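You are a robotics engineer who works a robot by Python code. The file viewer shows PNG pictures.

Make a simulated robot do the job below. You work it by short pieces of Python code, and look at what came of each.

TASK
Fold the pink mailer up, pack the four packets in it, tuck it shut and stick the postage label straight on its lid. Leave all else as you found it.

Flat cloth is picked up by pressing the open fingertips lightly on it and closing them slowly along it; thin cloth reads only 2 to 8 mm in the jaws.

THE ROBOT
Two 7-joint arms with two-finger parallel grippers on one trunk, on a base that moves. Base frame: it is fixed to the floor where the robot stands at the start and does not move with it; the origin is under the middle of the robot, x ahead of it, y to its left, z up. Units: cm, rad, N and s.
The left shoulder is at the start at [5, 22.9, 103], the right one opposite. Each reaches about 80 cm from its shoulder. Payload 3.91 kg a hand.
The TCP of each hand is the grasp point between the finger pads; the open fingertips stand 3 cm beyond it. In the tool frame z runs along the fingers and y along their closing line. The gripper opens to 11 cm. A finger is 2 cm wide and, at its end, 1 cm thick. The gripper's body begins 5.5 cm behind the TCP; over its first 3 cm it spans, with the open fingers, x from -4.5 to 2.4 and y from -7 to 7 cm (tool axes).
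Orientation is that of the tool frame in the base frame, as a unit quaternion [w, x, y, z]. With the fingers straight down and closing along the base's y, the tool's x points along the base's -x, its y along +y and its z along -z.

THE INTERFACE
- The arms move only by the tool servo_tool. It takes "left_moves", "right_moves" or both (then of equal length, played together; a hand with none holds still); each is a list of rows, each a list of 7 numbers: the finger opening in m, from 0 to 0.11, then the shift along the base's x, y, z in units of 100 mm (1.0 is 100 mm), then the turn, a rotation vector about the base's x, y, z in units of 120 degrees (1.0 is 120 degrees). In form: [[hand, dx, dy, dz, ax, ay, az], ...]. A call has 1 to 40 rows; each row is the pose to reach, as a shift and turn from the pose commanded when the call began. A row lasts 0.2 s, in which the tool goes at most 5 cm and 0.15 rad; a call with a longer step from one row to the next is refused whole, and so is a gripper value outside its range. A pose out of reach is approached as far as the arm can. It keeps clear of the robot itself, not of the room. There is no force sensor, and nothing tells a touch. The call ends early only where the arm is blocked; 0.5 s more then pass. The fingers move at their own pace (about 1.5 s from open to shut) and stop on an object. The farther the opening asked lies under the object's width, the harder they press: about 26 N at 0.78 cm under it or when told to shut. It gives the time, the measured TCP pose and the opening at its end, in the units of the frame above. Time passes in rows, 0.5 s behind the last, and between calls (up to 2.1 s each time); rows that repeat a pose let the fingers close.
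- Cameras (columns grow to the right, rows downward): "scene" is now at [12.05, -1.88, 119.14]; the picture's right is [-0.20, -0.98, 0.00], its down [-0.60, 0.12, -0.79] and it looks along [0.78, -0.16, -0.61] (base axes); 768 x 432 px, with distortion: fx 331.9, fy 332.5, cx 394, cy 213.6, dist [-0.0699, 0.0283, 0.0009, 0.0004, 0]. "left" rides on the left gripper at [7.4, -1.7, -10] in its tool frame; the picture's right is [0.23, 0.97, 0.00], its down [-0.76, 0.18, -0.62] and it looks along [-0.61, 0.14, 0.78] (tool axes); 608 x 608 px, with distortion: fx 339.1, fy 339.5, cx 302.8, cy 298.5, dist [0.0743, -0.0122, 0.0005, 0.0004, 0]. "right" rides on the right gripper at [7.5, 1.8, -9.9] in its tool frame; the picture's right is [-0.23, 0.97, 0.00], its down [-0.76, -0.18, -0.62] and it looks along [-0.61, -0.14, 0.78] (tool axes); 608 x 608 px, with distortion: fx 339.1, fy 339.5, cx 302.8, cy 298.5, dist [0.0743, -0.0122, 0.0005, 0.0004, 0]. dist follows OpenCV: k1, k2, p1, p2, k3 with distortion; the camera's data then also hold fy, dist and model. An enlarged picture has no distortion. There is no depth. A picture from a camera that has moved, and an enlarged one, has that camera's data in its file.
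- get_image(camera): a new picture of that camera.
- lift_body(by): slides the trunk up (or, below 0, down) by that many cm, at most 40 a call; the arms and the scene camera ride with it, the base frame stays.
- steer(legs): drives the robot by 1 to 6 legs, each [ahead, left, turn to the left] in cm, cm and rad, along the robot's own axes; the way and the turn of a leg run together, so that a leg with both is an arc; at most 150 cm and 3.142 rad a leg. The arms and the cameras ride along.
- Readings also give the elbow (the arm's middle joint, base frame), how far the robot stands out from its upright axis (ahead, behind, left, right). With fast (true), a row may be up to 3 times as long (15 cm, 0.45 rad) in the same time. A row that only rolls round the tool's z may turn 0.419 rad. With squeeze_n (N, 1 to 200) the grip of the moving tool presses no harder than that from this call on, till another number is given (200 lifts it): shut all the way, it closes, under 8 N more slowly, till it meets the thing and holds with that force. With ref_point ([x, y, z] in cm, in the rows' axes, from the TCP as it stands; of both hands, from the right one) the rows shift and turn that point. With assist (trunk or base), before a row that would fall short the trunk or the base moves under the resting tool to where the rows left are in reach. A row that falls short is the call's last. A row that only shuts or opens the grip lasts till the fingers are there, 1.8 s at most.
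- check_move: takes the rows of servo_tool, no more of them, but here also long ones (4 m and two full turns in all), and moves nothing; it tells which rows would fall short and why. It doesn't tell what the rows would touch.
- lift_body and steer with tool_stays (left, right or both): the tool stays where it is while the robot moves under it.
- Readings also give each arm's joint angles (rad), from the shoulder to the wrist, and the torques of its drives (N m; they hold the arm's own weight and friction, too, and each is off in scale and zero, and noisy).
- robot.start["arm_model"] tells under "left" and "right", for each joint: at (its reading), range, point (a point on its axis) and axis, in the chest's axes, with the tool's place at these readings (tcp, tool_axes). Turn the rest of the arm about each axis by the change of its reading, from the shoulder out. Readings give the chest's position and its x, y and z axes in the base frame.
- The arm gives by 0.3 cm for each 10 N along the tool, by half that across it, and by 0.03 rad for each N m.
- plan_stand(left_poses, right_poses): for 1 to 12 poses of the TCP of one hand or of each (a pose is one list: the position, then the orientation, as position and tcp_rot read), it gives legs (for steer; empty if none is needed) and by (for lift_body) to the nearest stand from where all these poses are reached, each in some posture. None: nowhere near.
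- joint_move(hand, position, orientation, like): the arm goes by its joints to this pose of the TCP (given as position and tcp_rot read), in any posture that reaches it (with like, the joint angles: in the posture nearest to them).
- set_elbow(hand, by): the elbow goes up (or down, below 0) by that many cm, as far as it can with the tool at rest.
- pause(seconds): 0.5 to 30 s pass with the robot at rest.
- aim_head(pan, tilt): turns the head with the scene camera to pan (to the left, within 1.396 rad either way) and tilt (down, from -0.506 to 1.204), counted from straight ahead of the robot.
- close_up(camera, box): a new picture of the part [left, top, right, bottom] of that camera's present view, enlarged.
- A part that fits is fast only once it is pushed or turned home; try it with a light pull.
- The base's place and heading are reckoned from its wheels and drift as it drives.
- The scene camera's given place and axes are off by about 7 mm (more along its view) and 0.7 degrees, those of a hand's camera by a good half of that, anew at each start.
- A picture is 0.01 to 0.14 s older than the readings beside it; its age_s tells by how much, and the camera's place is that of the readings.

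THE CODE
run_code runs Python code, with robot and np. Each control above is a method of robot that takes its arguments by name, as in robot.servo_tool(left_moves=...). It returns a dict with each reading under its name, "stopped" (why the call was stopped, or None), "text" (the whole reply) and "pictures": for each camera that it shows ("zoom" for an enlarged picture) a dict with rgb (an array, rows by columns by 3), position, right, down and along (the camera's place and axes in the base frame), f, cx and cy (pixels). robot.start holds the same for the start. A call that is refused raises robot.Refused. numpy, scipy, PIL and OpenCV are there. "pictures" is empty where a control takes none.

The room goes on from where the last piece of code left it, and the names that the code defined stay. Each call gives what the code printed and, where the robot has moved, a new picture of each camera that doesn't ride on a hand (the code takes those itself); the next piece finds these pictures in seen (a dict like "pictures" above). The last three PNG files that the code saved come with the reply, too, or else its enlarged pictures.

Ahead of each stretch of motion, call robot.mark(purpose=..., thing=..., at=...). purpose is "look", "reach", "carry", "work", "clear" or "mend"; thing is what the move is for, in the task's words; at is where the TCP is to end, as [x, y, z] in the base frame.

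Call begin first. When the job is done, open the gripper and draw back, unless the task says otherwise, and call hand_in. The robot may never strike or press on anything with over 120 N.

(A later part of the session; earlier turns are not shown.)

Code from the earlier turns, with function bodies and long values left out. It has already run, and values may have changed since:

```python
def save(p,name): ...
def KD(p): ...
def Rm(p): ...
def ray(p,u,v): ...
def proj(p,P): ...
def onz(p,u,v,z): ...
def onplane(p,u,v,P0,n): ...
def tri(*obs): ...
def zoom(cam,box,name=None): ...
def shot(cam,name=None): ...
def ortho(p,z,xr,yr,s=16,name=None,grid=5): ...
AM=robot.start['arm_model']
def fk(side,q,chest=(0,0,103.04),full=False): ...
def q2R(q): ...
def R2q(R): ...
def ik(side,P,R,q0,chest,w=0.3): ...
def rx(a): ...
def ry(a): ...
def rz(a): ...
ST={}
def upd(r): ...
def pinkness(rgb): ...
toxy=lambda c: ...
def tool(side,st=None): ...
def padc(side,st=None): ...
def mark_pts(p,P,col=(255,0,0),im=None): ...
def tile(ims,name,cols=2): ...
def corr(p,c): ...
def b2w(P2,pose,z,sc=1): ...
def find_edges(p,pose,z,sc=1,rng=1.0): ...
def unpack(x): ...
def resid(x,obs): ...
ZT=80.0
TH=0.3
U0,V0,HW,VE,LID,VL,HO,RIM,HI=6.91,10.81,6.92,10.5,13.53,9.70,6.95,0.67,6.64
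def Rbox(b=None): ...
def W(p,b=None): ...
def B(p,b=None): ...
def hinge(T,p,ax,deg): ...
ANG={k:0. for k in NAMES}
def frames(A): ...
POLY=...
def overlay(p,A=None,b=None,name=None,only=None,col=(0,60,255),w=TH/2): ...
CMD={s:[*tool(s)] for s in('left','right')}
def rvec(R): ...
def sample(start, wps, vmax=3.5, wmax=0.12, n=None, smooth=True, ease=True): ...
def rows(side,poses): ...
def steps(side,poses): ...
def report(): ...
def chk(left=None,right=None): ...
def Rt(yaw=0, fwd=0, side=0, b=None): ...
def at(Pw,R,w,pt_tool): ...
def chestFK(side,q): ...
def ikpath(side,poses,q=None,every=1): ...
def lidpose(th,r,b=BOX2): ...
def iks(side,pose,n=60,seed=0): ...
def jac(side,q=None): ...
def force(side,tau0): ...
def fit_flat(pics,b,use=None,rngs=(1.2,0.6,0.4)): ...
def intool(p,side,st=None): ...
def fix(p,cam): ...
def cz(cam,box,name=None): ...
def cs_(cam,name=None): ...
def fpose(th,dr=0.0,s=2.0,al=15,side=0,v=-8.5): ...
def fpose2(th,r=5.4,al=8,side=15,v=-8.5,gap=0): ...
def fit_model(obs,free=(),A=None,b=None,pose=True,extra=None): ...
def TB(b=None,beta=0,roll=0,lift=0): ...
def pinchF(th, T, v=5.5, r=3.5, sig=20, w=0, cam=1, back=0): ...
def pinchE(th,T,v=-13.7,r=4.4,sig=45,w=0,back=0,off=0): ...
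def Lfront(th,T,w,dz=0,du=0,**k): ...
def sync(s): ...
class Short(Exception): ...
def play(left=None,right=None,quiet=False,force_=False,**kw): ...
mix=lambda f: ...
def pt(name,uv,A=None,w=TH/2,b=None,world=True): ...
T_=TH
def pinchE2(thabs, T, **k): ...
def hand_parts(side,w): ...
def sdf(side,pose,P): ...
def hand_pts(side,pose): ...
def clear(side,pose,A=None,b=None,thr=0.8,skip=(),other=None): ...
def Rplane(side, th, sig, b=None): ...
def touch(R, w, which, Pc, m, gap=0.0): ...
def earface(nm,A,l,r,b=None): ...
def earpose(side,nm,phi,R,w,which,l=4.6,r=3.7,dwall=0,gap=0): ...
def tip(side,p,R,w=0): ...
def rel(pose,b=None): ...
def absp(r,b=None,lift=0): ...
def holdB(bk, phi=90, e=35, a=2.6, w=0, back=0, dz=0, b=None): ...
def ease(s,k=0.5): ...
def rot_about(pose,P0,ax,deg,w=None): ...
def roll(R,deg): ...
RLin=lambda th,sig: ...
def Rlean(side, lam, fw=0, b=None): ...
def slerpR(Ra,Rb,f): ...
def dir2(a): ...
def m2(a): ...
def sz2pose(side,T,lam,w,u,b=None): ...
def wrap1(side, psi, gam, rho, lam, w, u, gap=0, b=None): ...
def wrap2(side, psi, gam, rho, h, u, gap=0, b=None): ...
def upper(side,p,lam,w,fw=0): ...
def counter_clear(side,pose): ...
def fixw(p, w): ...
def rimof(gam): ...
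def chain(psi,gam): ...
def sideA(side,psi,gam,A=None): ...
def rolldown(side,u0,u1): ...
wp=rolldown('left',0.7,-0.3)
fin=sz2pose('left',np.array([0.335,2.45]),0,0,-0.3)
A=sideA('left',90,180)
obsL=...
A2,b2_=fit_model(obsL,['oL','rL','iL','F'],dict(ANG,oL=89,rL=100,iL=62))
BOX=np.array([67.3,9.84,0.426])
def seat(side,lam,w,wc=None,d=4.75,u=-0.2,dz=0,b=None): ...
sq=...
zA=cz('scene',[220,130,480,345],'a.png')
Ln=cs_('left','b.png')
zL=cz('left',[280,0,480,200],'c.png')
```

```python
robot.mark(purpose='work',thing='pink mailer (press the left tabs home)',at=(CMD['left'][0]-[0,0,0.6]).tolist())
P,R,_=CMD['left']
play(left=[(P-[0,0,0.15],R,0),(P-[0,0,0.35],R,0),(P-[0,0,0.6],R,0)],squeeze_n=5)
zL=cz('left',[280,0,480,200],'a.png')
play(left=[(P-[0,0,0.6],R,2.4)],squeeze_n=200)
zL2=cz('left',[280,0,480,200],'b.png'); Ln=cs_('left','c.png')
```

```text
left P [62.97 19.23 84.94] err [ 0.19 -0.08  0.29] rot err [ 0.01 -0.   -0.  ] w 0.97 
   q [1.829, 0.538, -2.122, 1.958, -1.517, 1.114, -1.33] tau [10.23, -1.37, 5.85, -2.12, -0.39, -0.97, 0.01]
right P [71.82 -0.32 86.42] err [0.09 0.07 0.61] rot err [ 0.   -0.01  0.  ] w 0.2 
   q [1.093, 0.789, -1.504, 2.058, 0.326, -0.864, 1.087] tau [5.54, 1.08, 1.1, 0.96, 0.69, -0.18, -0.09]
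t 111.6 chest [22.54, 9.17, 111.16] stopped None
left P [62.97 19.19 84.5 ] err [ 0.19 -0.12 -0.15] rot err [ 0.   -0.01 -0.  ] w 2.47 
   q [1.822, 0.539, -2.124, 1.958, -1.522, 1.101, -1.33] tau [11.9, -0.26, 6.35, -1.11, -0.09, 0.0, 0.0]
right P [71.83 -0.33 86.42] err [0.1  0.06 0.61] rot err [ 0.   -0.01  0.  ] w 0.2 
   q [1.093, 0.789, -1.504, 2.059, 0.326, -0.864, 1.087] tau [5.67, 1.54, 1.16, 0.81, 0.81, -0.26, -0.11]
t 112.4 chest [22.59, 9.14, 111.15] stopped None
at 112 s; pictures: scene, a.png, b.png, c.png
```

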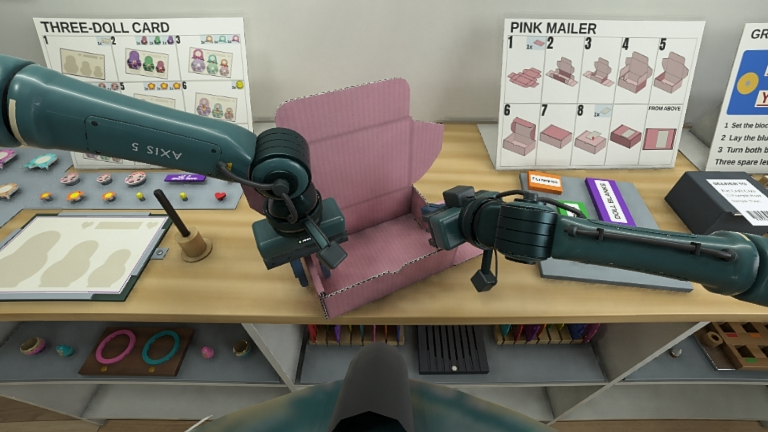

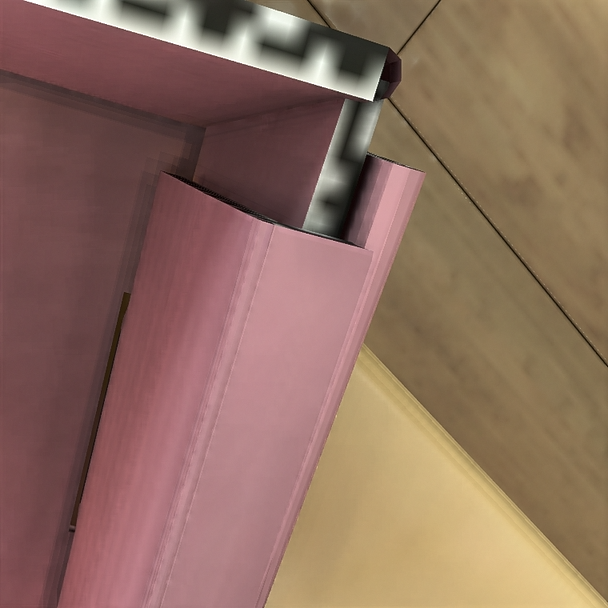

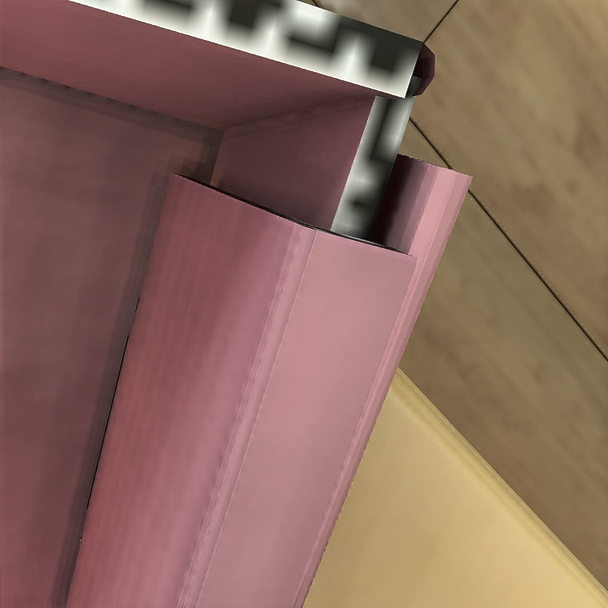

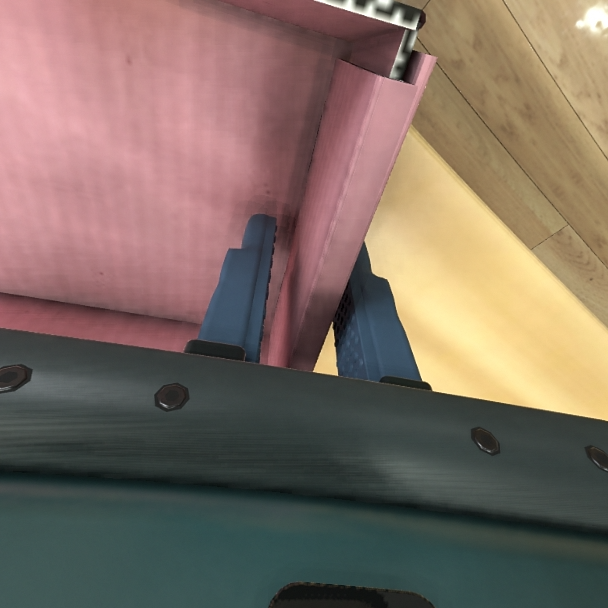

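```python
import inspect
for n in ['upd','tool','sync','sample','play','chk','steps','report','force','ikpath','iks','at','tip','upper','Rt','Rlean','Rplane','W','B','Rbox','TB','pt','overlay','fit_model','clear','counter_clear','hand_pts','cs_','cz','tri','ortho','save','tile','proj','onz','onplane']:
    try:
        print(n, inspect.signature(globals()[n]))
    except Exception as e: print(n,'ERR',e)
print(BOX, ANG)
print(ST.keys())
print({k:(v if k!='text' else '') for k,v in ST.items() if k not in('pictures',)})
```

```text
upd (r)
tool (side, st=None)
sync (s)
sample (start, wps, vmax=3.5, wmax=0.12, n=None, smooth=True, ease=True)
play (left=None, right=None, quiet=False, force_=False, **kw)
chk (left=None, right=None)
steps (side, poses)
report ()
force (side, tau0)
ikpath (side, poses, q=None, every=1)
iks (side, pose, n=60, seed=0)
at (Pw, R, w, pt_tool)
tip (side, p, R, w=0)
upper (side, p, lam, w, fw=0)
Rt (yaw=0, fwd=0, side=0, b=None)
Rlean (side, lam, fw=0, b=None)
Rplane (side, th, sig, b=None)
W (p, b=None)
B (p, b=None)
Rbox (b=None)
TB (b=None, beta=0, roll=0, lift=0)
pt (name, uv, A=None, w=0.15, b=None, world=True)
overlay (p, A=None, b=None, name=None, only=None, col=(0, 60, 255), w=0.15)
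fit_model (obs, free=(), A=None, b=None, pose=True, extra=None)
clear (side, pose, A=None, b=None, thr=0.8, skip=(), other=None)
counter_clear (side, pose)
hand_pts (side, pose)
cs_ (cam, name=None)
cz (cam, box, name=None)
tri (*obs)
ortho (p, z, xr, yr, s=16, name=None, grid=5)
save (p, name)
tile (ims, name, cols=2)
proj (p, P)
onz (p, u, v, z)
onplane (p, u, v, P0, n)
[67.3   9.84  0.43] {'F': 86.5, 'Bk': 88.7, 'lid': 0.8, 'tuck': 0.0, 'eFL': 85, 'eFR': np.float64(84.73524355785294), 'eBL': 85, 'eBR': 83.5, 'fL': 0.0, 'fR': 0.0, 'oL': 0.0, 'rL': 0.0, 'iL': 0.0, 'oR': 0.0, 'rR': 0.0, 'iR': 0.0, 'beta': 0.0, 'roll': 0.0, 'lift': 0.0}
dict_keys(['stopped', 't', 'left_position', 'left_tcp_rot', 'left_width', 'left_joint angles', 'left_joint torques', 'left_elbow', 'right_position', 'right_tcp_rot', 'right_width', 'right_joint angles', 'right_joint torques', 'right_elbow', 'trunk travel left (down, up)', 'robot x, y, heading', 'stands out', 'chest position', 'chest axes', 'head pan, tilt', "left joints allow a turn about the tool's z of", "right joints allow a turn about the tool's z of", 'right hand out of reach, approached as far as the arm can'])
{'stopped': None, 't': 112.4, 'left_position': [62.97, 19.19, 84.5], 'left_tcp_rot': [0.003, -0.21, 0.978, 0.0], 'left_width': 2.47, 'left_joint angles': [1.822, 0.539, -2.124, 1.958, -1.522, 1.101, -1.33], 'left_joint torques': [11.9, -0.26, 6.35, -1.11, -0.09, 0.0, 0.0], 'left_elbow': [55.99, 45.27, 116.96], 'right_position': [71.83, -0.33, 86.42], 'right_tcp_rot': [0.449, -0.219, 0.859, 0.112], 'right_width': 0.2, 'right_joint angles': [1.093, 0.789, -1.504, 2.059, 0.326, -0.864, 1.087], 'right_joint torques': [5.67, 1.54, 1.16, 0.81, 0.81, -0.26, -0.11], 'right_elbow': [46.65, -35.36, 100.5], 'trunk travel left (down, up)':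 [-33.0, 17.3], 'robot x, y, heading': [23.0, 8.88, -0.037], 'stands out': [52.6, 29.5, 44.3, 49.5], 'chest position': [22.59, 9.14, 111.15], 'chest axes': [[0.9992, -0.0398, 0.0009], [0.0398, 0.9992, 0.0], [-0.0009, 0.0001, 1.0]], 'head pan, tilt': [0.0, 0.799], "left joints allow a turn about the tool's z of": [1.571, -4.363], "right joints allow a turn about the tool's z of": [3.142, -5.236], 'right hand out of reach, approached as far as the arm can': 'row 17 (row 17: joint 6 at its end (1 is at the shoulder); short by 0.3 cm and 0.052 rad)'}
at 112 s; pictures: none, as the robot has not moved
```

```python
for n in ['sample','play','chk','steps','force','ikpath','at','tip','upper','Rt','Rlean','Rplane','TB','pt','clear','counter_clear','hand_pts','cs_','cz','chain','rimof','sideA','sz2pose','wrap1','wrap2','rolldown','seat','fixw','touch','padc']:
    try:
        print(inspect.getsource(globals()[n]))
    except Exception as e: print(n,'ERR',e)
S=cs_('scene','S'); L=cs_('left','L'); R_=cs_('right','R')
```

```text
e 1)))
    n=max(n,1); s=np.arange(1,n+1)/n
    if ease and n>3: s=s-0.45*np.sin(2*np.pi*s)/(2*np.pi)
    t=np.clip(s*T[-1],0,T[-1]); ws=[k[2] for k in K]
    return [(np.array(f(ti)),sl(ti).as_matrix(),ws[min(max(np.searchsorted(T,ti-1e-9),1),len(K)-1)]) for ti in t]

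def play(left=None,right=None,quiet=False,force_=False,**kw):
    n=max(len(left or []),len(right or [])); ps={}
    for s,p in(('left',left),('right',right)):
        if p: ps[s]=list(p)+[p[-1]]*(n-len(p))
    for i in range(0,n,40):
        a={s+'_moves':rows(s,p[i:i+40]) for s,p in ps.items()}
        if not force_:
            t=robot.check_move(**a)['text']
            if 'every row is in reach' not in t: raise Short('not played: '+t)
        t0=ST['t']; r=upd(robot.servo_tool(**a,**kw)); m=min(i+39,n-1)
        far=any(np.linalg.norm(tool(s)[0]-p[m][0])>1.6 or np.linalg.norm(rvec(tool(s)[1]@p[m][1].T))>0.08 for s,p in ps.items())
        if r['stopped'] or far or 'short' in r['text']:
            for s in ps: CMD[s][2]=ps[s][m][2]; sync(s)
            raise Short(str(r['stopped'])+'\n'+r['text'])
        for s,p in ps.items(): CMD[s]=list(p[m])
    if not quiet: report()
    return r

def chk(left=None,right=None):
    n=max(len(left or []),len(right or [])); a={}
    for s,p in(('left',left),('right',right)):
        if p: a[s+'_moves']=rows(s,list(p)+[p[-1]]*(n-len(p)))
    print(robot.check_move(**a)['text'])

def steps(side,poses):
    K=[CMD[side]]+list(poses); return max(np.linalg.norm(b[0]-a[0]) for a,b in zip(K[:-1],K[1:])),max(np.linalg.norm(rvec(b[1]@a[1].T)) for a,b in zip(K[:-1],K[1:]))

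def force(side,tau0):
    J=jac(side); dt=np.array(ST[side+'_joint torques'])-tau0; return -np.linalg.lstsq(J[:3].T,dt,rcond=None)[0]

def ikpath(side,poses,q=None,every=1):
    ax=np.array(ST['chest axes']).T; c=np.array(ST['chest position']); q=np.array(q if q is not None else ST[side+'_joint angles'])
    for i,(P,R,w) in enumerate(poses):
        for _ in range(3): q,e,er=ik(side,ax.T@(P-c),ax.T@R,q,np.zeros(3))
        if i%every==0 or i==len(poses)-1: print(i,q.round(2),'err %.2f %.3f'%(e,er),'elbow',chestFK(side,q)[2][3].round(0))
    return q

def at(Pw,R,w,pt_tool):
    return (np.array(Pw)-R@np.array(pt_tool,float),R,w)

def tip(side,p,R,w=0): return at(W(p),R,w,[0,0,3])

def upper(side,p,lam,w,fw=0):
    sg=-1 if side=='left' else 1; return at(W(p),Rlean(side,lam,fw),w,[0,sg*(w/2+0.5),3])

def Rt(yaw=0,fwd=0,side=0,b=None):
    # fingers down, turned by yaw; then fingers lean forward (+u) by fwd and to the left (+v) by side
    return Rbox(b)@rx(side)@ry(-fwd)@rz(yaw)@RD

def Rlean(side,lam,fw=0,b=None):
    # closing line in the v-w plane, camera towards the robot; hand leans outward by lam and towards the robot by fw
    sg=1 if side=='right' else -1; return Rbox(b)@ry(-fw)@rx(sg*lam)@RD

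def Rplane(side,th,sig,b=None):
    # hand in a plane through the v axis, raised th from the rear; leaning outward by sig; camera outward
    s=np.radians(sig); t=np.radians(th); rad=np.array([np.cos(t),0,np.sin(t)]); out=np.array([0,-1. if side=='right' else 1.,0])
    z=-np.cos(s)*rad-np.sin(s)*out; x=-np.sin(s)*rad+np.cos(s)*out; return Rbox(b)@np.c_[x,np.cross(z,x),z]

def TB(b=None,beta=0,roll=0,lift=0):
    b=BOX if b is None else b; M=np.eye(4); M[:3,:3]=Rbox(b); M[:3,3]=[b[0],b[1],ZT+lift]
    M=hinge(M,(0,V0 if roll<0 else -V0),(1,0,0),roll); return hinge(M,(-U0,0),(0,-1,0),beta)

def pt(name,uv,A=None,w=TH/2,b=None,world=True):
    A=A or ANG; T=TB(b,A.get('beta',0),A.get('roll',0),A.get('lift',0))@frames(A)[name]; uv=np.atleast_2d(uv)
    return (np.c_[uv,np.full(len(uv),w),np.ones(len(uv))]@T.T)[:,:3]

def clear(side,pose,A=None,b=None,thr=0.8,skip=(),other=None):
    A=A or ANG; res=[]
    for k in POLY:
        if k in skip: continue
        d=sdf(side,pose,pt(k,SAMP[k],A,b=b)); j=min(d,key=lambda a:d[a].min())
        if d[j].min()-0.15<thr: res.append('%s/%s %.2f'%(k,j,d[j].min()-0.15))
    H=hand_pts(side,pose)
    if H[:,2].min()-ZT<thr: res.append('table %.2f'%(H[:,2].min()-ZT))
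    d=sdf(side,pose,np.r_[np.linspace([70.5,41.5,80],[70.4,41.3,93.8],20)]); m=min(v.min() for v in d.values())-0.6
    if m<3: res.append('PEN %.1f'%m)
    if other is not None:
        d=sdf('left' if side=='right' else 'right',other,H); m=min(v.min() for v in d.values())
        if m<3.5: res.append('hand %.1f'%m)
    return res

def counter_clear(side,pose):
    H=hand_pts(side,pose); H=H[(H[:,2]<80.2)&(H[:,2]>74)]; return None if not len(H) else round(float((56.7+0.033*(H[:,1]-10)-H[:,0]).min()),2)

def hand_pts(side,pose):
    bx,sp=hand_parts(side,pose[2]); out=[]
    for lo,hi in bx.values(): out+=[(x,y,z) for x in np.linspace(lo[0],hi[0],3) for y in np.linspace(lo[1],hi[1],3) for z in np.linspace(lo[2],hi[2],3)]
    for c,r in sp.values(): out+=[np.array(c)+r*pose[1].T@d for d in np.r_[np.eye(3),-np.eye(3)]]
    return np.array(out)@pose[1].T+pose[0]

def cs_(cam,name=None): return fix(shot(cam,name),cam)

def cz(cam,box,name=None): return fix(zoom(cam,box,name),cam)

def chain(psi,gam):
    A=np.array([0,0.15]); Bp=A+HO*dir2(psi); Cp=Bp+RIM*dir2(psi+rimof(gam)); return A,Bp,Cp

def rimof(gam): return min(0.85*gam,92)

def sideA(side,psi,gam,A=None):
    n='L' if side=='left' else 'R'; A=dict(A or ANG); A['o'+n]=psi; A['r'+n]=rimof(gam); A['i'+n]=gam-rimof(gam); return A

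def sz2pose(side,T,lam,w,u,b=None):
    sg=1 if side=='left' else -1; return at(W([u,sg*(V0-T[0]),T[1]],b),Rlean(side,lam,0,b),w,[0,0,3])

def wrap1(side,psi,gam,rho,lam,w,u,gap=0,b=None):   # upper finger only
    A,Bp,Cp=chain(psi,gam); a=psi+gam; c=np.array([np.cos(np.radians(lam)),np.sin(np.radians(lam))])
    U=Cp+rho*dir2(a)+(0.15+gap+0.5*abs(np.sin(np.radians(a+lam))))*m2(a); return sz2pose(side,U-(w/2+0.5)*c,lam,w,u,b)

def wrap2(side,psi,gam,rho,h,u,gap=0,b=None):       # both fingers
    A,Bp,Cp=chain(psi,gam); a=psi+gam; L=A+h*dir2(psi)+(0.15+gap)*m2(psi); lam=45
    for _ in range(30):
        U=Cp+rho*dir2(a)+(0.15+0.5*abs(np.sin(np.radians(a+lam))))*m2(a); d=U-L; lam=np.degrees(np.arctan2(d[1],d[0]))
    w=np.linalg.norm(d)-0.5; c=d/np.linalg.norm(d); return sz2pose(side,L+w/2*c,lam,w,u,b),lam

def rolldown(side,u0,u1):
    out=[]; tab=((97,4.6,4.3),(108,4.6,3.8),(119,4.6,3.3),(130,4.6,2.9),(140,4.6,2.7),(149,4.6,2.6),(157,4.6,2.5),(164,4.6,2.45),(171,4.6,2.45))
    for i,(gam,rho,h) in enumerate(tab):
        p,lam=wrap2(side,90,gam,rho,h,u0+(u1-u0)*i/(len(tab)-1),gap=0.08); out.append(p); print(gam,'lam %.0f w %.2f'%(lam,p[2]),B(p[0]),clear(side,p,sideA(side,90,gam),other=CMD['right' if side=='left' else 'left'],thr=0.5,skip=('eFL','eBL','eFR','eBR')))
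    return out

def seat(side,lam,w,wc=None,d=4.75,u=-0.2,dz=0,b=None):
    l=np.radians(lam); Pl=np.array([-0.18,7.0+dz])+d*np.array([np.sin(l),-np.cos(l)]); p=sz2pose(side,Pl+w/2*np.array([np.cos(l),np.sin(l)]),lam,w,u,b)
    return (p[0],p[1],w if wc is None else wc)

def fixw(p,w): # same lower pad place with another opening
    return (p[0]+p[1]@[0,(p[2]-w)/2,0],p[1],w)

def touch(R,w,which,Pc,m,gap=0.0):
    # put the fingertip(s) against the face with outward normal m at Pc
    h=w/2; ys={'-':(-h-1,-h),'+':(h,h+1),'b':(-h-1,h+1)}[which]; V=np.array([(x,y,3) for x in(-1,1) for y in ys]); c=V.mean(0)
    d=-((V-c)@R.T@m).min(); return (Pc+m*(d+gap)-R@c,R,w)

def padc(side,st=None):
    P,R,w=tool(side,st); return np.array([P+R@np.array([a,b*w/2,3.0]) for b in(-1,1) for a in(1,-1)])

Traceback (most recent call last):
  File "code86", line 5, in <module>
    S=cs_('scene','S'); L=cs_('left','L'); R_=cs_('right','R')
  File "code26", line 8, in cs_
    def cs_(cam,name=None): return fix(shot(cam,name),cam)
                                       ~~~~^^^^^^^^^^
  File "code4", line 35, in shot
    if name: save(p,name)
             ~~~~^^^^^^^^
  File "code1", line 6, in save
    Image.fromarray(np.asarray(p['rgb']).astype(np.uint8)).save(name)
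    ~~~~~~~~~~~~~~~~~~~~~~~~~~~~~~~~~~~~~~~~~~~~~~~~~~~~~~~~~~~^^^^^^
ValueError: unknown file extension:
at 112 s; pictures: none, as the robot has not moved
```

```python
S=cs_('scene','S.png'); L=cs_('left','L.png'); R_=cs_('right','R.png')
```

```text
at 112 s; pictures: S.png, L.png, R.png
```

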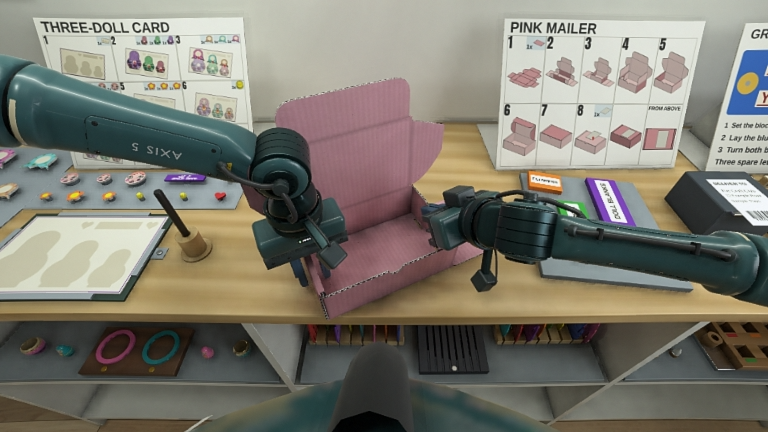

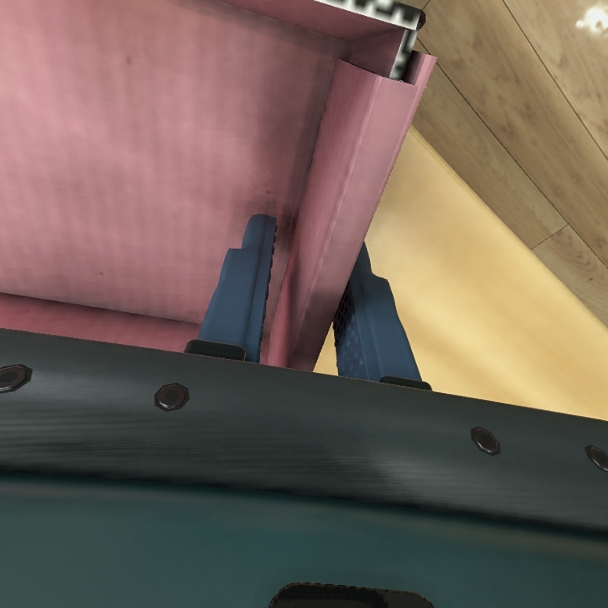

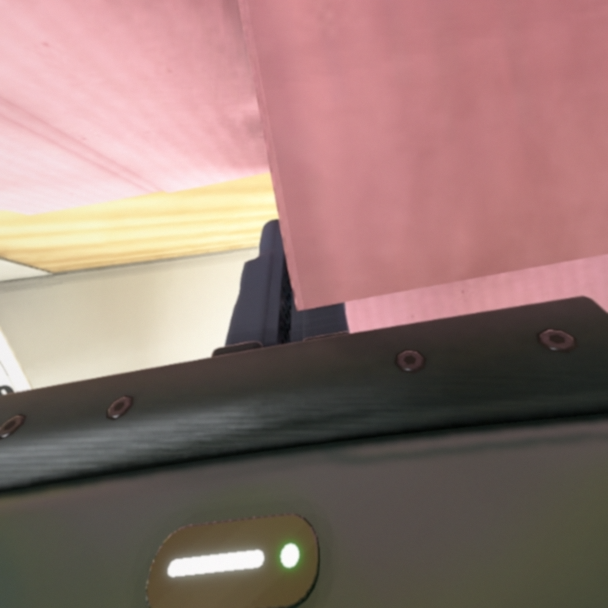

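```python
zL=cz('left',(220,0,480,400),'zL.png')
A=sideA('left',90,180); A['rL']=90; A['iL']=90
overlay(zL,A,name='o1.png',only=('oL','rL','iL','base','eFL','F'))
zS=cz('scene',(250,60,490,330),'zS.png')
print(B(tool('left')[0]),B(tool('right')[0]))
```

```text
[-0.08 10.3   4.5 ] [ -0.08 -11.13   6.42]
at 112 s; pictures: zL.png, o1.png, zS.png
```

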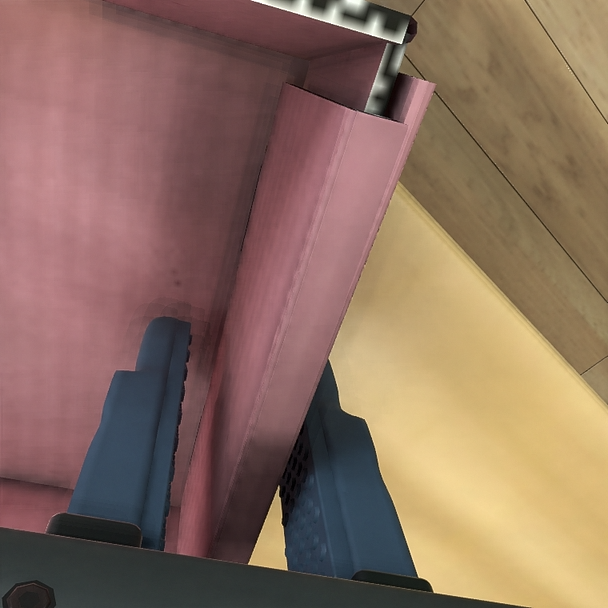

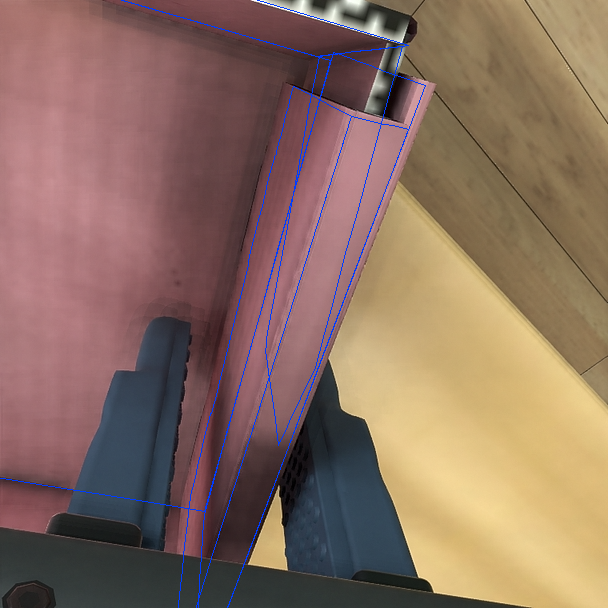

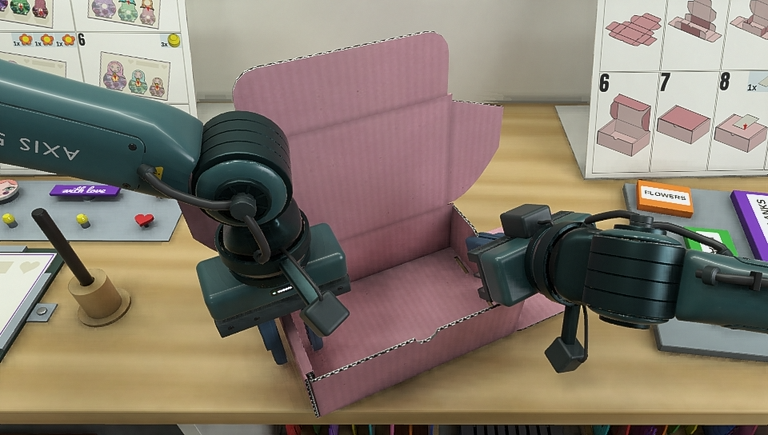

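```python
L=cs_('left')
for uu in (-3.63,3.63,-6.4):
    print(uu,proj(L,W([uu,9.95,0.3])[None]))
z1=cz('left',(275,50,375,220),'z1.png')
z2=cz('left',(240,200,360,380),'z2.png')
print(POLY['iL'],POLY['oL'],POLY['rL'],POLY['eFL'],POLY['eBL'],POLY['F'],POLY['fL'],POLY['tuck'],POLY['lid'],POLY['Bk'],sep='\n')
print(U0,V0,HW,HO,RIM,LID,VE,VL,TH,ZT)
```

```text
-3.63 [[316.09 146.61]]
3.63 [[281.12 293.68]]
-6.4 [[337.53  55.54]]
[(-6.6, 18.43), (-6.32, 25.07), (-5.05, 25.07), (-4.75, 25.36), (-2.55, 25.36), (-2.3, 25.07), (2.3, 25.07), (2.55, 25.36), (4.75, 25.36), (5.05, 25.07), (6.32, 25.07), (6.6, 18.43)]
[(-7.05, 10.81), (-7.05, 17.76), (7.05, 17.76), (7.05, 10.81)]
[(-6.63, 17.76), (-6.6, 18.43), (6.6, 18.43), (6.63, 17.76)]
[(-7.26, 10.5), (-7.26, 16.55), (-7.65, 16.94), (-11.98, 16.94), (-13.33, 14.5), (-13.58, 10.5)]
[(7.26, 10.5), (7.26, 16.55), (7.65, 16.94), (11.98, 16.94), (13.33, 14.5), (13.58, 10.5)]
[(-6.91, -10.5), (-13.83, -10.5), (-13.83, -1.2), (-12.65, 0), (-13.83, 1.2), (-13.83, 10.5), (-6.91, 10.5)]
[(14.15, 9.7), (14.45, 10.95), (15.5, 12.65), (16.75, 13.77), (19.3, 15.4), (19.9, 15.68), (24.53, 15.68), (26.7, 9.7)]
[(27.36, -9.2), (31.6, -9.2), (33.1, -8.55), (33.67, -7.1), (33.67, 7.1), (33.1, 8.55), (31.6, 9.2), (27.36, 9.2)]
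[(13.83, -9.7), (27.36, -9.7), (27.36, 9.7), (13.83, 9.7)]
[(6.91, -10.5), (13.83, -10.5), (13.83, 10.5), (6.91, 10.5)]
6.91 10.81 6.92 6.95 0.67 13.53 10.5 9.7 0.3 80.0
at 112 s; pictures: z1.png, z2.png
```

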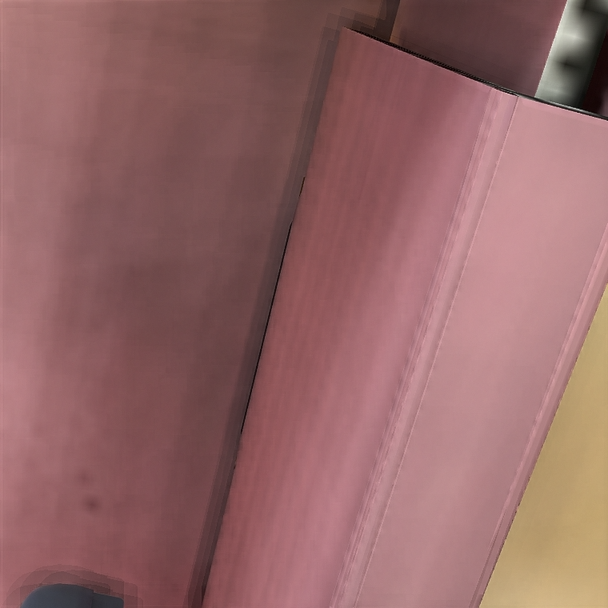

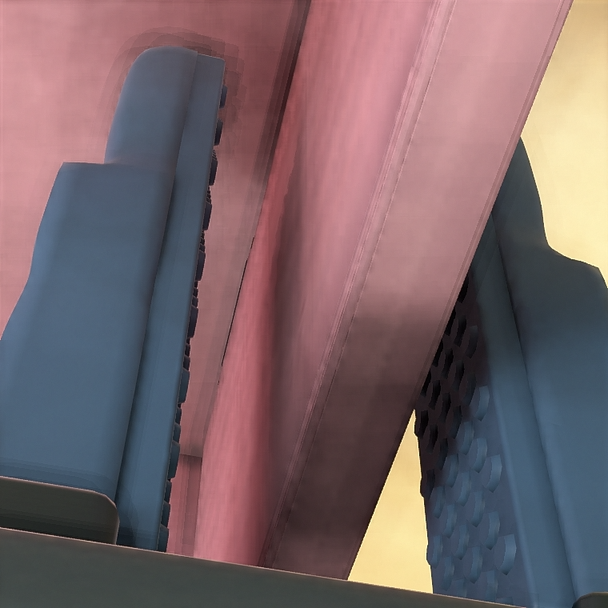

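```python
ANG.update(oL=90,rL=90,iL=90)
P,R,w=tool('right'); print(B(P),(Rbox().T@R).round(2),B(CMD['right'][0]),CMD['right'][2],CMD['left'][2],B(CMD['left'][0]))
print(B(padc('right')))
for k in ('eBR','eFR'): print(k,B(pt(k,POLY[k])).round(1))
b2=np.array([67.5,10.0,0.0])
for hd in (0.2,0.0,-0.15):
    b2[2]=hd; print('heading',hd)
    wp=[wrap1('right',10,0,5,48,5,0,gap=1.5,b=b2),wrap1('right',45,0,5,48,5,0,b=b2),wrap1('right',83,0,5.2,60,5,0,b=b2),wrap1('right',89,45,4.8,58,5,0,b=b2),wrap2('right',88.5,95,4.6,4.6,0,b=b2)[0],wrap2('right',90,140,4.6,2.7,0,b=b2)[0],seat('right',-7,3.3,b=b2),seat('right',0,1,b=b2)]
    ikpath('right',wp)
```

```text
[ -0.08 -11.13   6.42] [[-0.57 -0.07  0.82]
 [-0.04  1.    0.06]
 [-0.82 -0.   -0.57]] [ -0.2  -11.15   5.81] 0 2.4 [-0.2  10.49  4.65]
[[  1.82 -11.11   3.88]
 [  2.96 -11.02   5.53]
 [  1.8  -10.91   3.88]
 [  2.94 -10.82   5.52]]
eBR [[  6.9 -10.5   0.5]
 [  0.9 -11.2   0.6]
 [  0.5 -11.2   1. ]
 [  0.6 -11.2   5.4]
 [  3.1 -11.    6.7]
 [  7.1 -10.5   6.8]]
eFR [[ -6.9 -10.5   0.5]
 [ -0.9 -11.1   0.9]
 [ -0.6 -11.1   1.3]
 [ -0.8 -11.1   5.6]
 [ -3.3 -10.9   6.8]
 [ -7.3 -10.5   6.8]]
heading 0.2
0 [ 0.84  0.66 -0.75  1.02  1.77 -1.61 -0.1 ] err 0.00 0.000 elbow [ 46. -33.  95.]
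1 [ 0.9   0.71 -0.72  1.27  1.82 -1.64  0.17] err 0.00 0.000 elbow [ 46. -34.  97.]
2 [ 0.84  0.63 -0.67  1.4   1.94 -1.54  0.3 ] err 0.00 0.000 elbow [ 46. -32.  95.]
3 [ 0.82  0.57 -0.73  1.49  1.85 -1.45  0.39] err 0.00 0.000 elbow [ 47. -30.  94.]
4 [ 1.03  0.5  -0.97  1.61  1.44 -1.59  0.71] err 0.00 0.000 elbow [ 51. -28.  98.]
5 [ 1.07  0.45 -1.08  1.61  1.3  -1.64  0.77] err 0.00 0.000 elbow [ 52. -27.  98.]
6 [ 1.17  0.33 -1.27  1.58  1.11 -1.83  0.91] err 0.00 0.000 elbow [ 54. -23. 100.]
7 [ 1.13  0.39 -1.2   1.6   1.17 -1.76  0.85] err 0.00 0.000 elbow [ 53. -25.  99.]
heading 0.0
0 [ 0.65  0.95 -0.81  1.45  1.93 -1.29  0.12] err 0.00 0.000 elbow [ 38. -39.  97.]
1 [ 0.77  0.98 -0.79  1.64  1.93 -1.32  0.37] err 0.00 0.000 elbow [ 40. -39.  99.]
2 [ 0.75  0.87 -0.76  1.71  2.01 -1.21  0.45] err 0.00 0.000 elbow [ 41. -37.  97.]
3 [ 0.79  0.76 -0.85  1.74  1.87 -1.13  0.57] err 0.00 0.000 elbow [ 43. -35.  96.]
4 [ 1.07  0.62 -1.09  1.78  1.45 -1.44  0.99] err 0.00 0.000 elbow [ 49. -31.  99.]
5 [ 1.12  0.54 -1.19  1.74  1.33 -1.54  1.06] err 0.00 0.000 elbow [ 51. -29. 100.]
6 [ 1.23  0.37 -1.37  1.64  1.21 -1.78  1.18] err 0.00 0.000 elbow [ 54. -24. 102.]
7 [ 1.19  0.45 -1.31  1.7   1.24 -1.7   1.14] err 0.00 0.000 elbow [ 53. -27. 101.]
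heading -0.15
0 [ 0.6   1.17 -0.95  1.72  2.03 -0.98  0.23] err 0.00 0.000 elbow [ 34. -42. 101.]
1 [ 0.75  1.19 -0.91  1.88  1.98 -1.04  0.5 ] err 0.00 0.000 elbow [ 35. -42. 103.]
2 [ 0.76  1.05 -0.89  1.92  2.02 -0.92  0.57] err 0.00 0.000 elbow [ 38. -41. 100.]
3 [ 0.83  0.91 -0.99  1.91  1.83 -0.88  0.74] err 0.00 0.000 elbow [ 42. -38.  98.]
4 [ 1.14  0.69 -1.21  1.89  1.43 -1.31  1.22] err 0.00 0.000 elbow [ 49. -33. 101.]
5 [ 1.19  0.6  -1.31  1.83  1.35 -1.44  1.29] err 0.00 0.000 elbow [ 51. -31. 102.]
6 [ 1.3   0.39 -1.46  1.69  1.3  -1.72  1.39] err 0.00 0.000 elbow [ 55. -25. 103.]
7 [ 1.27  0.48 -1.41  1.76  1.31 -1.63  1.36] err 0.00 0.000 elbow [ 53. -28. 103.]
at 112 s; pictures: none, as the robot has not moved
```

```python
def rolled(pose,b,r,lift=0):
    p=rot_about(pose,W([0,V0,0.15],b),Rbox(b)[:,0],-r); return (p[0]+[0,0,lift],p[1],p[2])
print(np.array(AM['right']['range']).round(2).tolist())
b0=BOX.copy(); b2=np.array([67.5,9.5,-0.03]); RO=15
hL=rel((CMD['left'][0],CMD['left'][1],0),b0)
P,R,_=CMD['right']; Rb=Rbox(b0)
r0=[(P+Rb@[0.1,0,0.55],R,1.3)]
pre=at(rolled((W([0,-25.36,0],b2),np.eye(3),0),b2,RO)[0]+[0,-2.6,0.3],Rlean('right',48,0,b2),5.0,[0,3,3])
wpR=[(P+Rb@[-2.2,0,3.6],R,1.3),(P+Rb@[-4.5,-2.5,7.2],slerpR(R,pre[1],0.15),3),(pre[0]+[0.5,2.5,7.0],slerpR(R,pre[1],0.75),5),pre]
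plR=sample(r0[0],wpR,vmax=3.0,wmax=0.12); n=len(plR); print(n)
st=[]
for i in range(n):
    s=np.clip((i-2)/(n-3),0,1); e=s-0.6*np.sin(2*np.pi*s)/(2*np.pi); st.append((b0+(b2-b0)*e,RO*e**1.2,0.15*min(1,4*e)))
plL=[rolled(absp(hL,b),b,r,l) for b,r,l in st]
for i,(b,r,l) in enumerate(st):
    A=dict(ANG,roll=-r,lift=l,F=84,Bk=85,eBR=82,eFR=82)
    print(i,b.round(2),round(r,1),clear('right',plR[i],A,b,thr=1.5,other=plL[i]),clear('left',plL[i],A,b,thr=1.0,skip=('oL','iL','rL','eFL','eBL')),'edge',pt('iR',[(-6.3,-25.07),(6.3,-25.07)],A,b=b).round(1).tolist(),'low',hand_pts('right',plR[i])[:,2].min().round(1))
print(steps('left',plL),steps('right',r0+plR)); chk(left=plL,right=plR); ikpath('left',plL,every=5); ikpath('right',plR,every=5)
```

```text
[[-1.15, 2.97], [-0.4, 2.57], [-2.57, 2.57], [0.03, 2.51], [-2.86, 2.86], [-2.01, 2.01], [-3.0, 3.0]]
13
0 [67.3   9.84  0.43] 0.0 ['eFR/fin- 0.26', 'eBR/tip- -0.08'] [] edge [[71.9, -15.6, 80.2], [83.4, -10.4, 80.2]] low 85.0
1 [67.3   9.84  0.43] 0.0 ['eFR/tip- 0.82', 'eBR/tip- 1.20'] [] edge [[71.9, -15.6, 80.2], [83.4, -10.4, 80.2]] low 86.4
2 [67.3   9.84  0.43] 0.0 [] [] edge [[71.9, -15.6, 80.2], [83.4, -10.4, 80.2]] low 88.0
3 [67.31  9.83  0.41] 0.4 [] [] edge [[71.4, -15.7, 80.4], [83.0, -10.7, 80.4]] low 89.7
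4 [67.32  9.8   0.38] 1.1 [] [] edge [[70.7, -15.8, 80.9], [82.4, -11.2, 80.9]] low 90.3
5 [67.34  9.77  0.33] 2.3 [] [] edge [[69.5, -16.0, 81.7], [81.4, -11.9, 81.7]] low 90.9
6 [67.37  9.72  0.27] 4.2 [] [] edge [[67.9, -16.0, 82.9], [80.1, -12.7, 82.9]] low 91.4
7 [67.4   9.67  0.2 ] 6.5 [] [] edge [[66.1, -15.9, 84.4], [78.5, -13.4, 84.4]] low 91.7
8 [67.43  9.62  0.13] 9.0 [] [] edge [[64.3, -15.6, 85.9], [76.8, -14.0, 85.9]] low 91.8
9 [67.46  9.57  0.07] 11.3 [] [] edge [[62.8, -15.2, 87.3], [75.3, -14.3, 87.3]] low 91.0
10 [67.48  9.54  0.02] 13.1 [] [] edge [[61.7, -14.7, 88.4], [74.3, -14.5, 88.4]] low 88.9
11 [67.49  9.51 -0.01] 14.2 [] [] edge [[61.0, -14.4, 89.1], [73.6, -14.5, 89.1]] low 86.7
12 [67.5   9.5  -0.03] 15.0 [] [] edge [[60.5, -14.1, 89.6], [73.1, -14.5, 89.6]] low 84.8
(np.float64(0.8271677813827442), np.float64(0.08365557907293608)) (np.float64(3.6576843765023073), np.float64(0.1504125311901529))
every row is in reach
0 [ 1.82  0.54 -2.12  1.96 -1.52  1.1  -1.33] err 0.00 0.000 elbow [ 56.  45. 117.]
5 [ 1.82  0.58 -2.12  1.95 -1.52  1.08 -1.47] err 0.00 0.000 elbow [ 55.  46. 117.]
10 [ 1.75  0.71 -2.06  1.85 -1.43  0.97 -2.03] err 0.00 0.000 elbow [ 54.  50. 115.]
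12 [ 1.73  0.73 -2.04  1.82 -1.39  0.97 -2.14] err 0.00 0.000 elbow [ 53.  50. 114.]
0 [ 1.12  0.81 -1.5   2.11  0.37 -0.9   1.08] err 0.00 0.000 elbow [ 46. -36. 101.]
5 [ 1.32  1.17 -1.37  2.14  1.37 -0.84  0.66] err 0.00 0.000 elbow [ 39. -42. 108.]
10 [ 1.24  1.26 -1.29  1.69  2.19 -1.2   0.2 ] err 0.00 0.000 elbow [ 36. -43. 108.]
12 [ 1.16  1.21 -1.32  1.57  2.27 -1.23  0.13] err 0.00 0.000 elbow [ 37. -43. 107.]
at 112 s; pictures: scene
```

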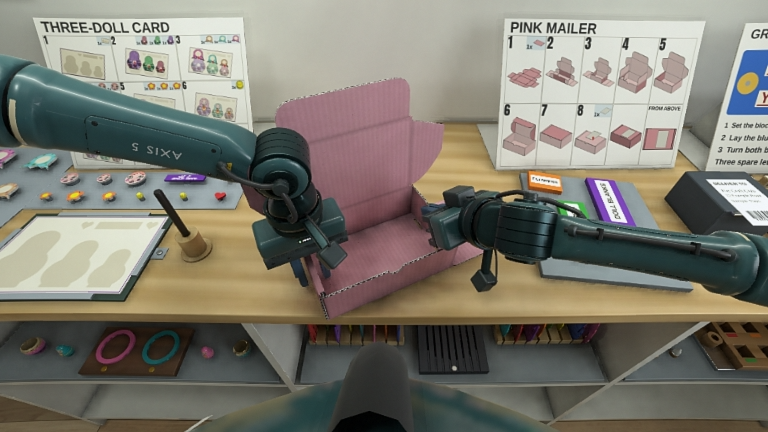

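```python
plR=sample(r0[0],wpR,vmax=3.0,wmax=0.11); n=len(plR)
st=[]
for i in range(n):
    s=np.clip((i-2)/(n-3),0,1); e=s-0.6*np.sin(2*np.pi*s)/(2*np.pi); st.append((b0+(b2-b0)*e,RO*e**1.2,0.15*min(1,4*e)))
plL=[rolled(absp(hL,b),b,r,l) for b,r,l in st]
print(steps('left',plL),steps('right',r0+plR))
robot.mark(purpose='reach',thing='pink mailer (grip the finished left wall)',at=CMD['left'][0].tolist())
play(left=[absp(hL,b0)],quiet=True)
robot.mark(purpose='work',thing='pink mailer (square it, tip its right side up and reach for the right side wall)',at=pre[0].tolist())
play(left=[absp(hL,b0)]*2+plL,right=r0*2+plR)
BOX=b2.copy(); A=dict(ANG,roll=-RO,lift=0.15,F=85,Bk=86,eBR=82,eFR=82)
zA=cz('scene',[220,40,580,345]); overlay(zA,A,name='a.png'); Rn=cs_('right','b.png'); overlay(Rn,A,name='c.png')
```

```text
(np.float64(0.7574080339985347), np.float64(0.07693431281554242)) (np.float64(3.305261124613354), np.float64(0.13516390238727582))
left P [67.68 21.13 84.72] err [ 0.03 -0.04 -0.01] rot err [ 0. -0.  0.] w 0.89 
   q [1.735, 0.724, -2.042, 1.829, -1.395, 0.963, -2.128] tau [12.69, -1.76, 7.44, -0.92, 0.09, -0.41, -0.03]
right P [ 66.82 -21.55  89.31] err [ 0.17 -0.06 -0.13] rot err [ 0. -0.  0.] w 4.98 
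   q [1.216, 1.22, -1.396, 1.573, 2.297, -1.21, 0.105] tau [10.45, 3.39, 6.47, 0.36, 0.71, 0.1, 0.05]
t 117.4 chest [22.7, 9.21, 111.11] stopped None
at 117 s; pictures: scene, a.png, b.png, c.png
```

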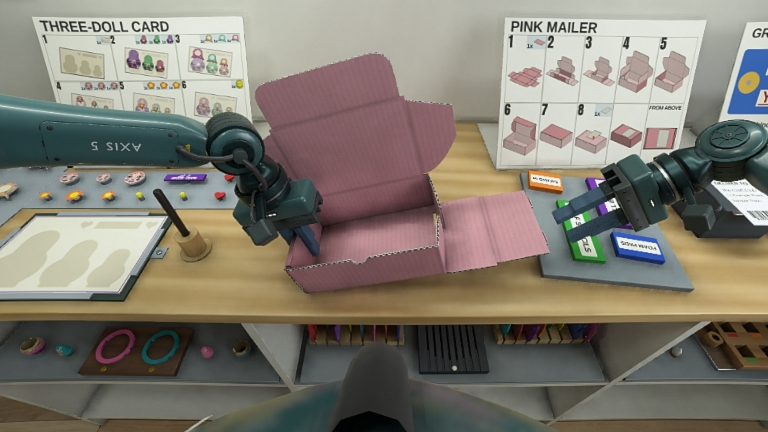

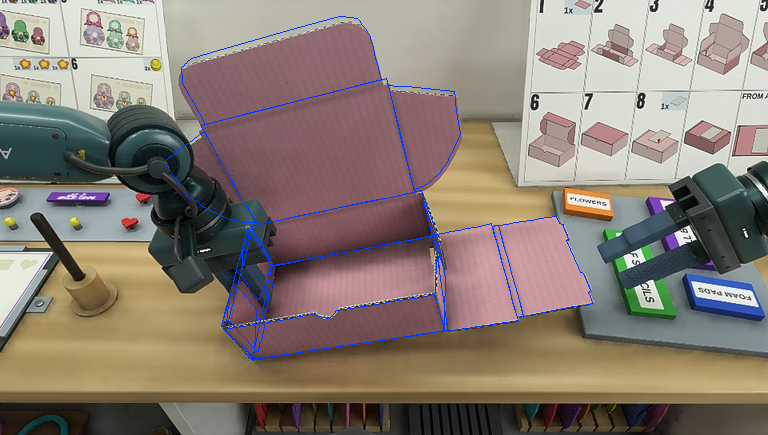

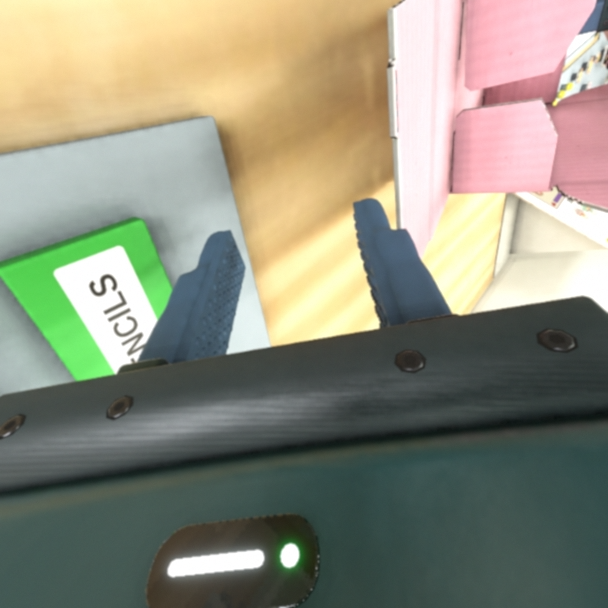

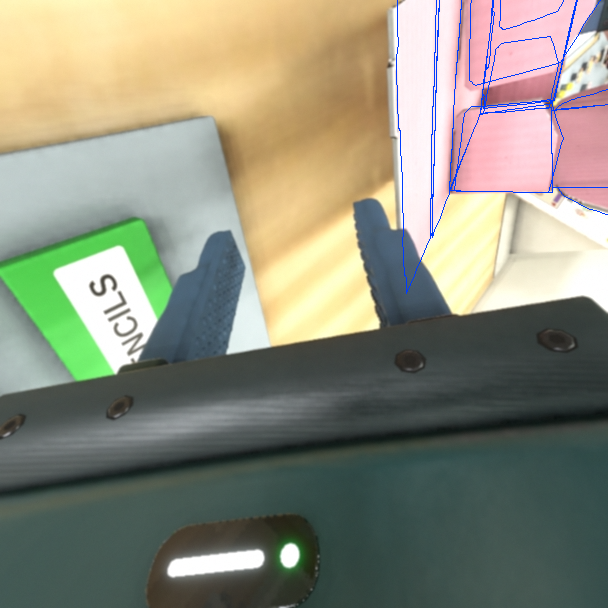

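```python
ANG.update(F=85,Bk=86,eBR=82,eFR=82)
PK={}
PK['R1']=Rn; PK['S1']=cz('scene',[500,150,700,300],'a.png')
def fixw(p,w,side='left'):
    sg=1 if side=='left' else -1; return (p[0]+p[1]@[0,sg*(p[2]-w)/2,0],p[1],w)
s='right'
# (psi,gam,rho,lam,gap,roll)
tab=[(0,0,8.0,63,1.5,15),(0,0,6.2,63,1.6,15),(1,0,5.0,63,1.3,15),(12,0,4.9,62,0.5,14),(26,0,4.9,59,0.1,10.5),(40,0,4.9,56,0,6),(53,0,4.9,55,0,2.2),(65,0,5.0,56,0,0.3),(76,0,5.0,58,0,0),(84,0,5.1,60,0,0),(89,9,5.2,61,0,0),(89,25,5.1,60,0,0),(89,45,4.8,58,0,0)]
wR=[];wL=[];As=[]
for psi,gam,rho,lam,gap,r in tab:
    l=0.15*min(1,r/4); wR.append(rolled(wrap1(s,psi,gam,rho,lam,5.0 if psi<80 else 5.6,0,gap=gap),BOX,r,l)); wL.append(rolled(absp(hL),BOX,r,l)); As.append(sideA(s,psi,gam,dict(ANG,roll=-r,lift=l)))
for gam,rho,h in((64,4.4,5.4),(80,4.5,5.0),(95,4.6,4.6)):
    p,lam=wrap2(s,88.5,gam,rho,h,0); print(gam,round(lam),round(p[2],2)); wR.append(fixw(p,5.6,s)); wL.append(absp(hL)); As.append(sideA(s,88.5,gam))
for p,q,A in zip(wR,wL,As): print(B(p[0]).round(1),hand_pts(s,p)[:,2].min().round(1),clear(s,p,A,other=q,skip=('eFR','eBR')))
print(steps('right',wR),steps('left',wL))
for a,b in zip([CMD['right']]+wR[:-1],wR): print(np.linalg.norm(a[0]-b[0]).round(2),end=' ')
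chk(left=wL,right=wR)
rd=rolldown('right',0,0)
for p in [seat(s,-3,2.9,u=0),seat(s,-7,3.3,u=0)]: print(B(p[0]))
```

```text
64 44 5.62
80 34 5.62
95 26 5.46
[ -0.  -29.9   7.7] 83.1 []
[ -0.  -28.2   7.1] 82.5 []
[ -0.  -27.    7.3] 82.7 ['iR/fin+ -0.11']
[ -0.  -26.2   9.8] 85.2 ['iR/tip+ -0.04']
[  0.  -25.2  10.8] 86.2 ['iR/tip+ -0.06']
[  0.  -24.1  10.7] 86.1 ['iR/tip+ 0.02']
[  0.  -22.7  10.4] 85.8 ['iR/tip+ 0.02']
[ -0.  -20.8  10.7] 86.1 ['iR/tip+ 0.05']
[ -0.  -18.5  11.3] 86.8 ['iR/tip+ 0.11']
[ -0.  -16.8  11.4] 86.6 ['iR/tip+ 0.12']
[ -0.  -14.7  11.5] 86.7 ['iR/tip+ 0.01']
[ -0.  -13.1  11.1] 86.3 ['oR/tip- 0.78', 'rR/tip- 0.78', 'iR/tip+ 0.05']
[ -0.  -11.7  10.1] 85.2 ['oR/tip- -0.31', 'rR/tip- 0.53', 'iR/tip+ 0.04']
[ -0.  -11.2   9.6] 84.9 ['oR/tip- 0.14', 'iR/tip+ -0.00']
[  0.  -10.5   9.2] 84.6 ['oR/tip- 0.06', 'iR/tip+ 0.02']
[ 0.  -9.9  8.7] 84.3 ['oR/tip- 0.01', 'iR/tip+ 0.16']
(np.float64(2.5848951363392683), np.float64(0.24588813432307333)) (np.float64(0.3542305941893953), np.float64(0.07853981633974476))
2.05 1.8 1.28 2.58 1.42 1.11 1.46 1.9 2.37 1.66 2.15 1.67 1.75 0.65 0.82 0.81 every row is in reach
97 lam 25 w 5.59 [-0.   -9.79  8.35] ['oR/tip- 0.16', 'iR/tip+ 0.14']
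108 lam 22 w 5.33 [-0.   -9.67  7.72] ['oR/tip- 0.12', 'iR/tip+ 0.17']
119 lam 20 w 5.00 [-0.   -9.7   7.12] ['oR/tip- 0.09', 'iR/tip+ 0.14']
130 lam 17 w 4.52 [-0.   -9.78  6.59] ['oR/tip- 0.12', 'iR/tip+ 0.10']
140 lam 14 w 3.95 [-0.   -9.86  6.24] ['oR/tip- 0.09', 'iR/tip+ 0.06']
149 lam 10 w 3.36 [-0.   -9.93  6.01] ['oR/tip- 0.10', 'iR/tip+ 0.03']
157 lam 8 w 2.81 [  0.   -10.05   5.81] ['oR/tip- 0.11', 'iR/tip+ 0.01']
164 lam 5 w 2.29 [ -0.   -10.15   5.68] ['oR/tip- 0.10', 'rR/fin- 0.45', 'iR/tip+ 0.00']
171 lam 1 w 1.76 [ -0.   -10.21   5.61] ['oR/tip- 0.08', 'rR/fin- 0.15', 'iR/tip+ 0.00']
[-0.   -9.63  5.18]
[ 0.   -9.57  5.06]
at 117 s; pictures: scene, a.png
```

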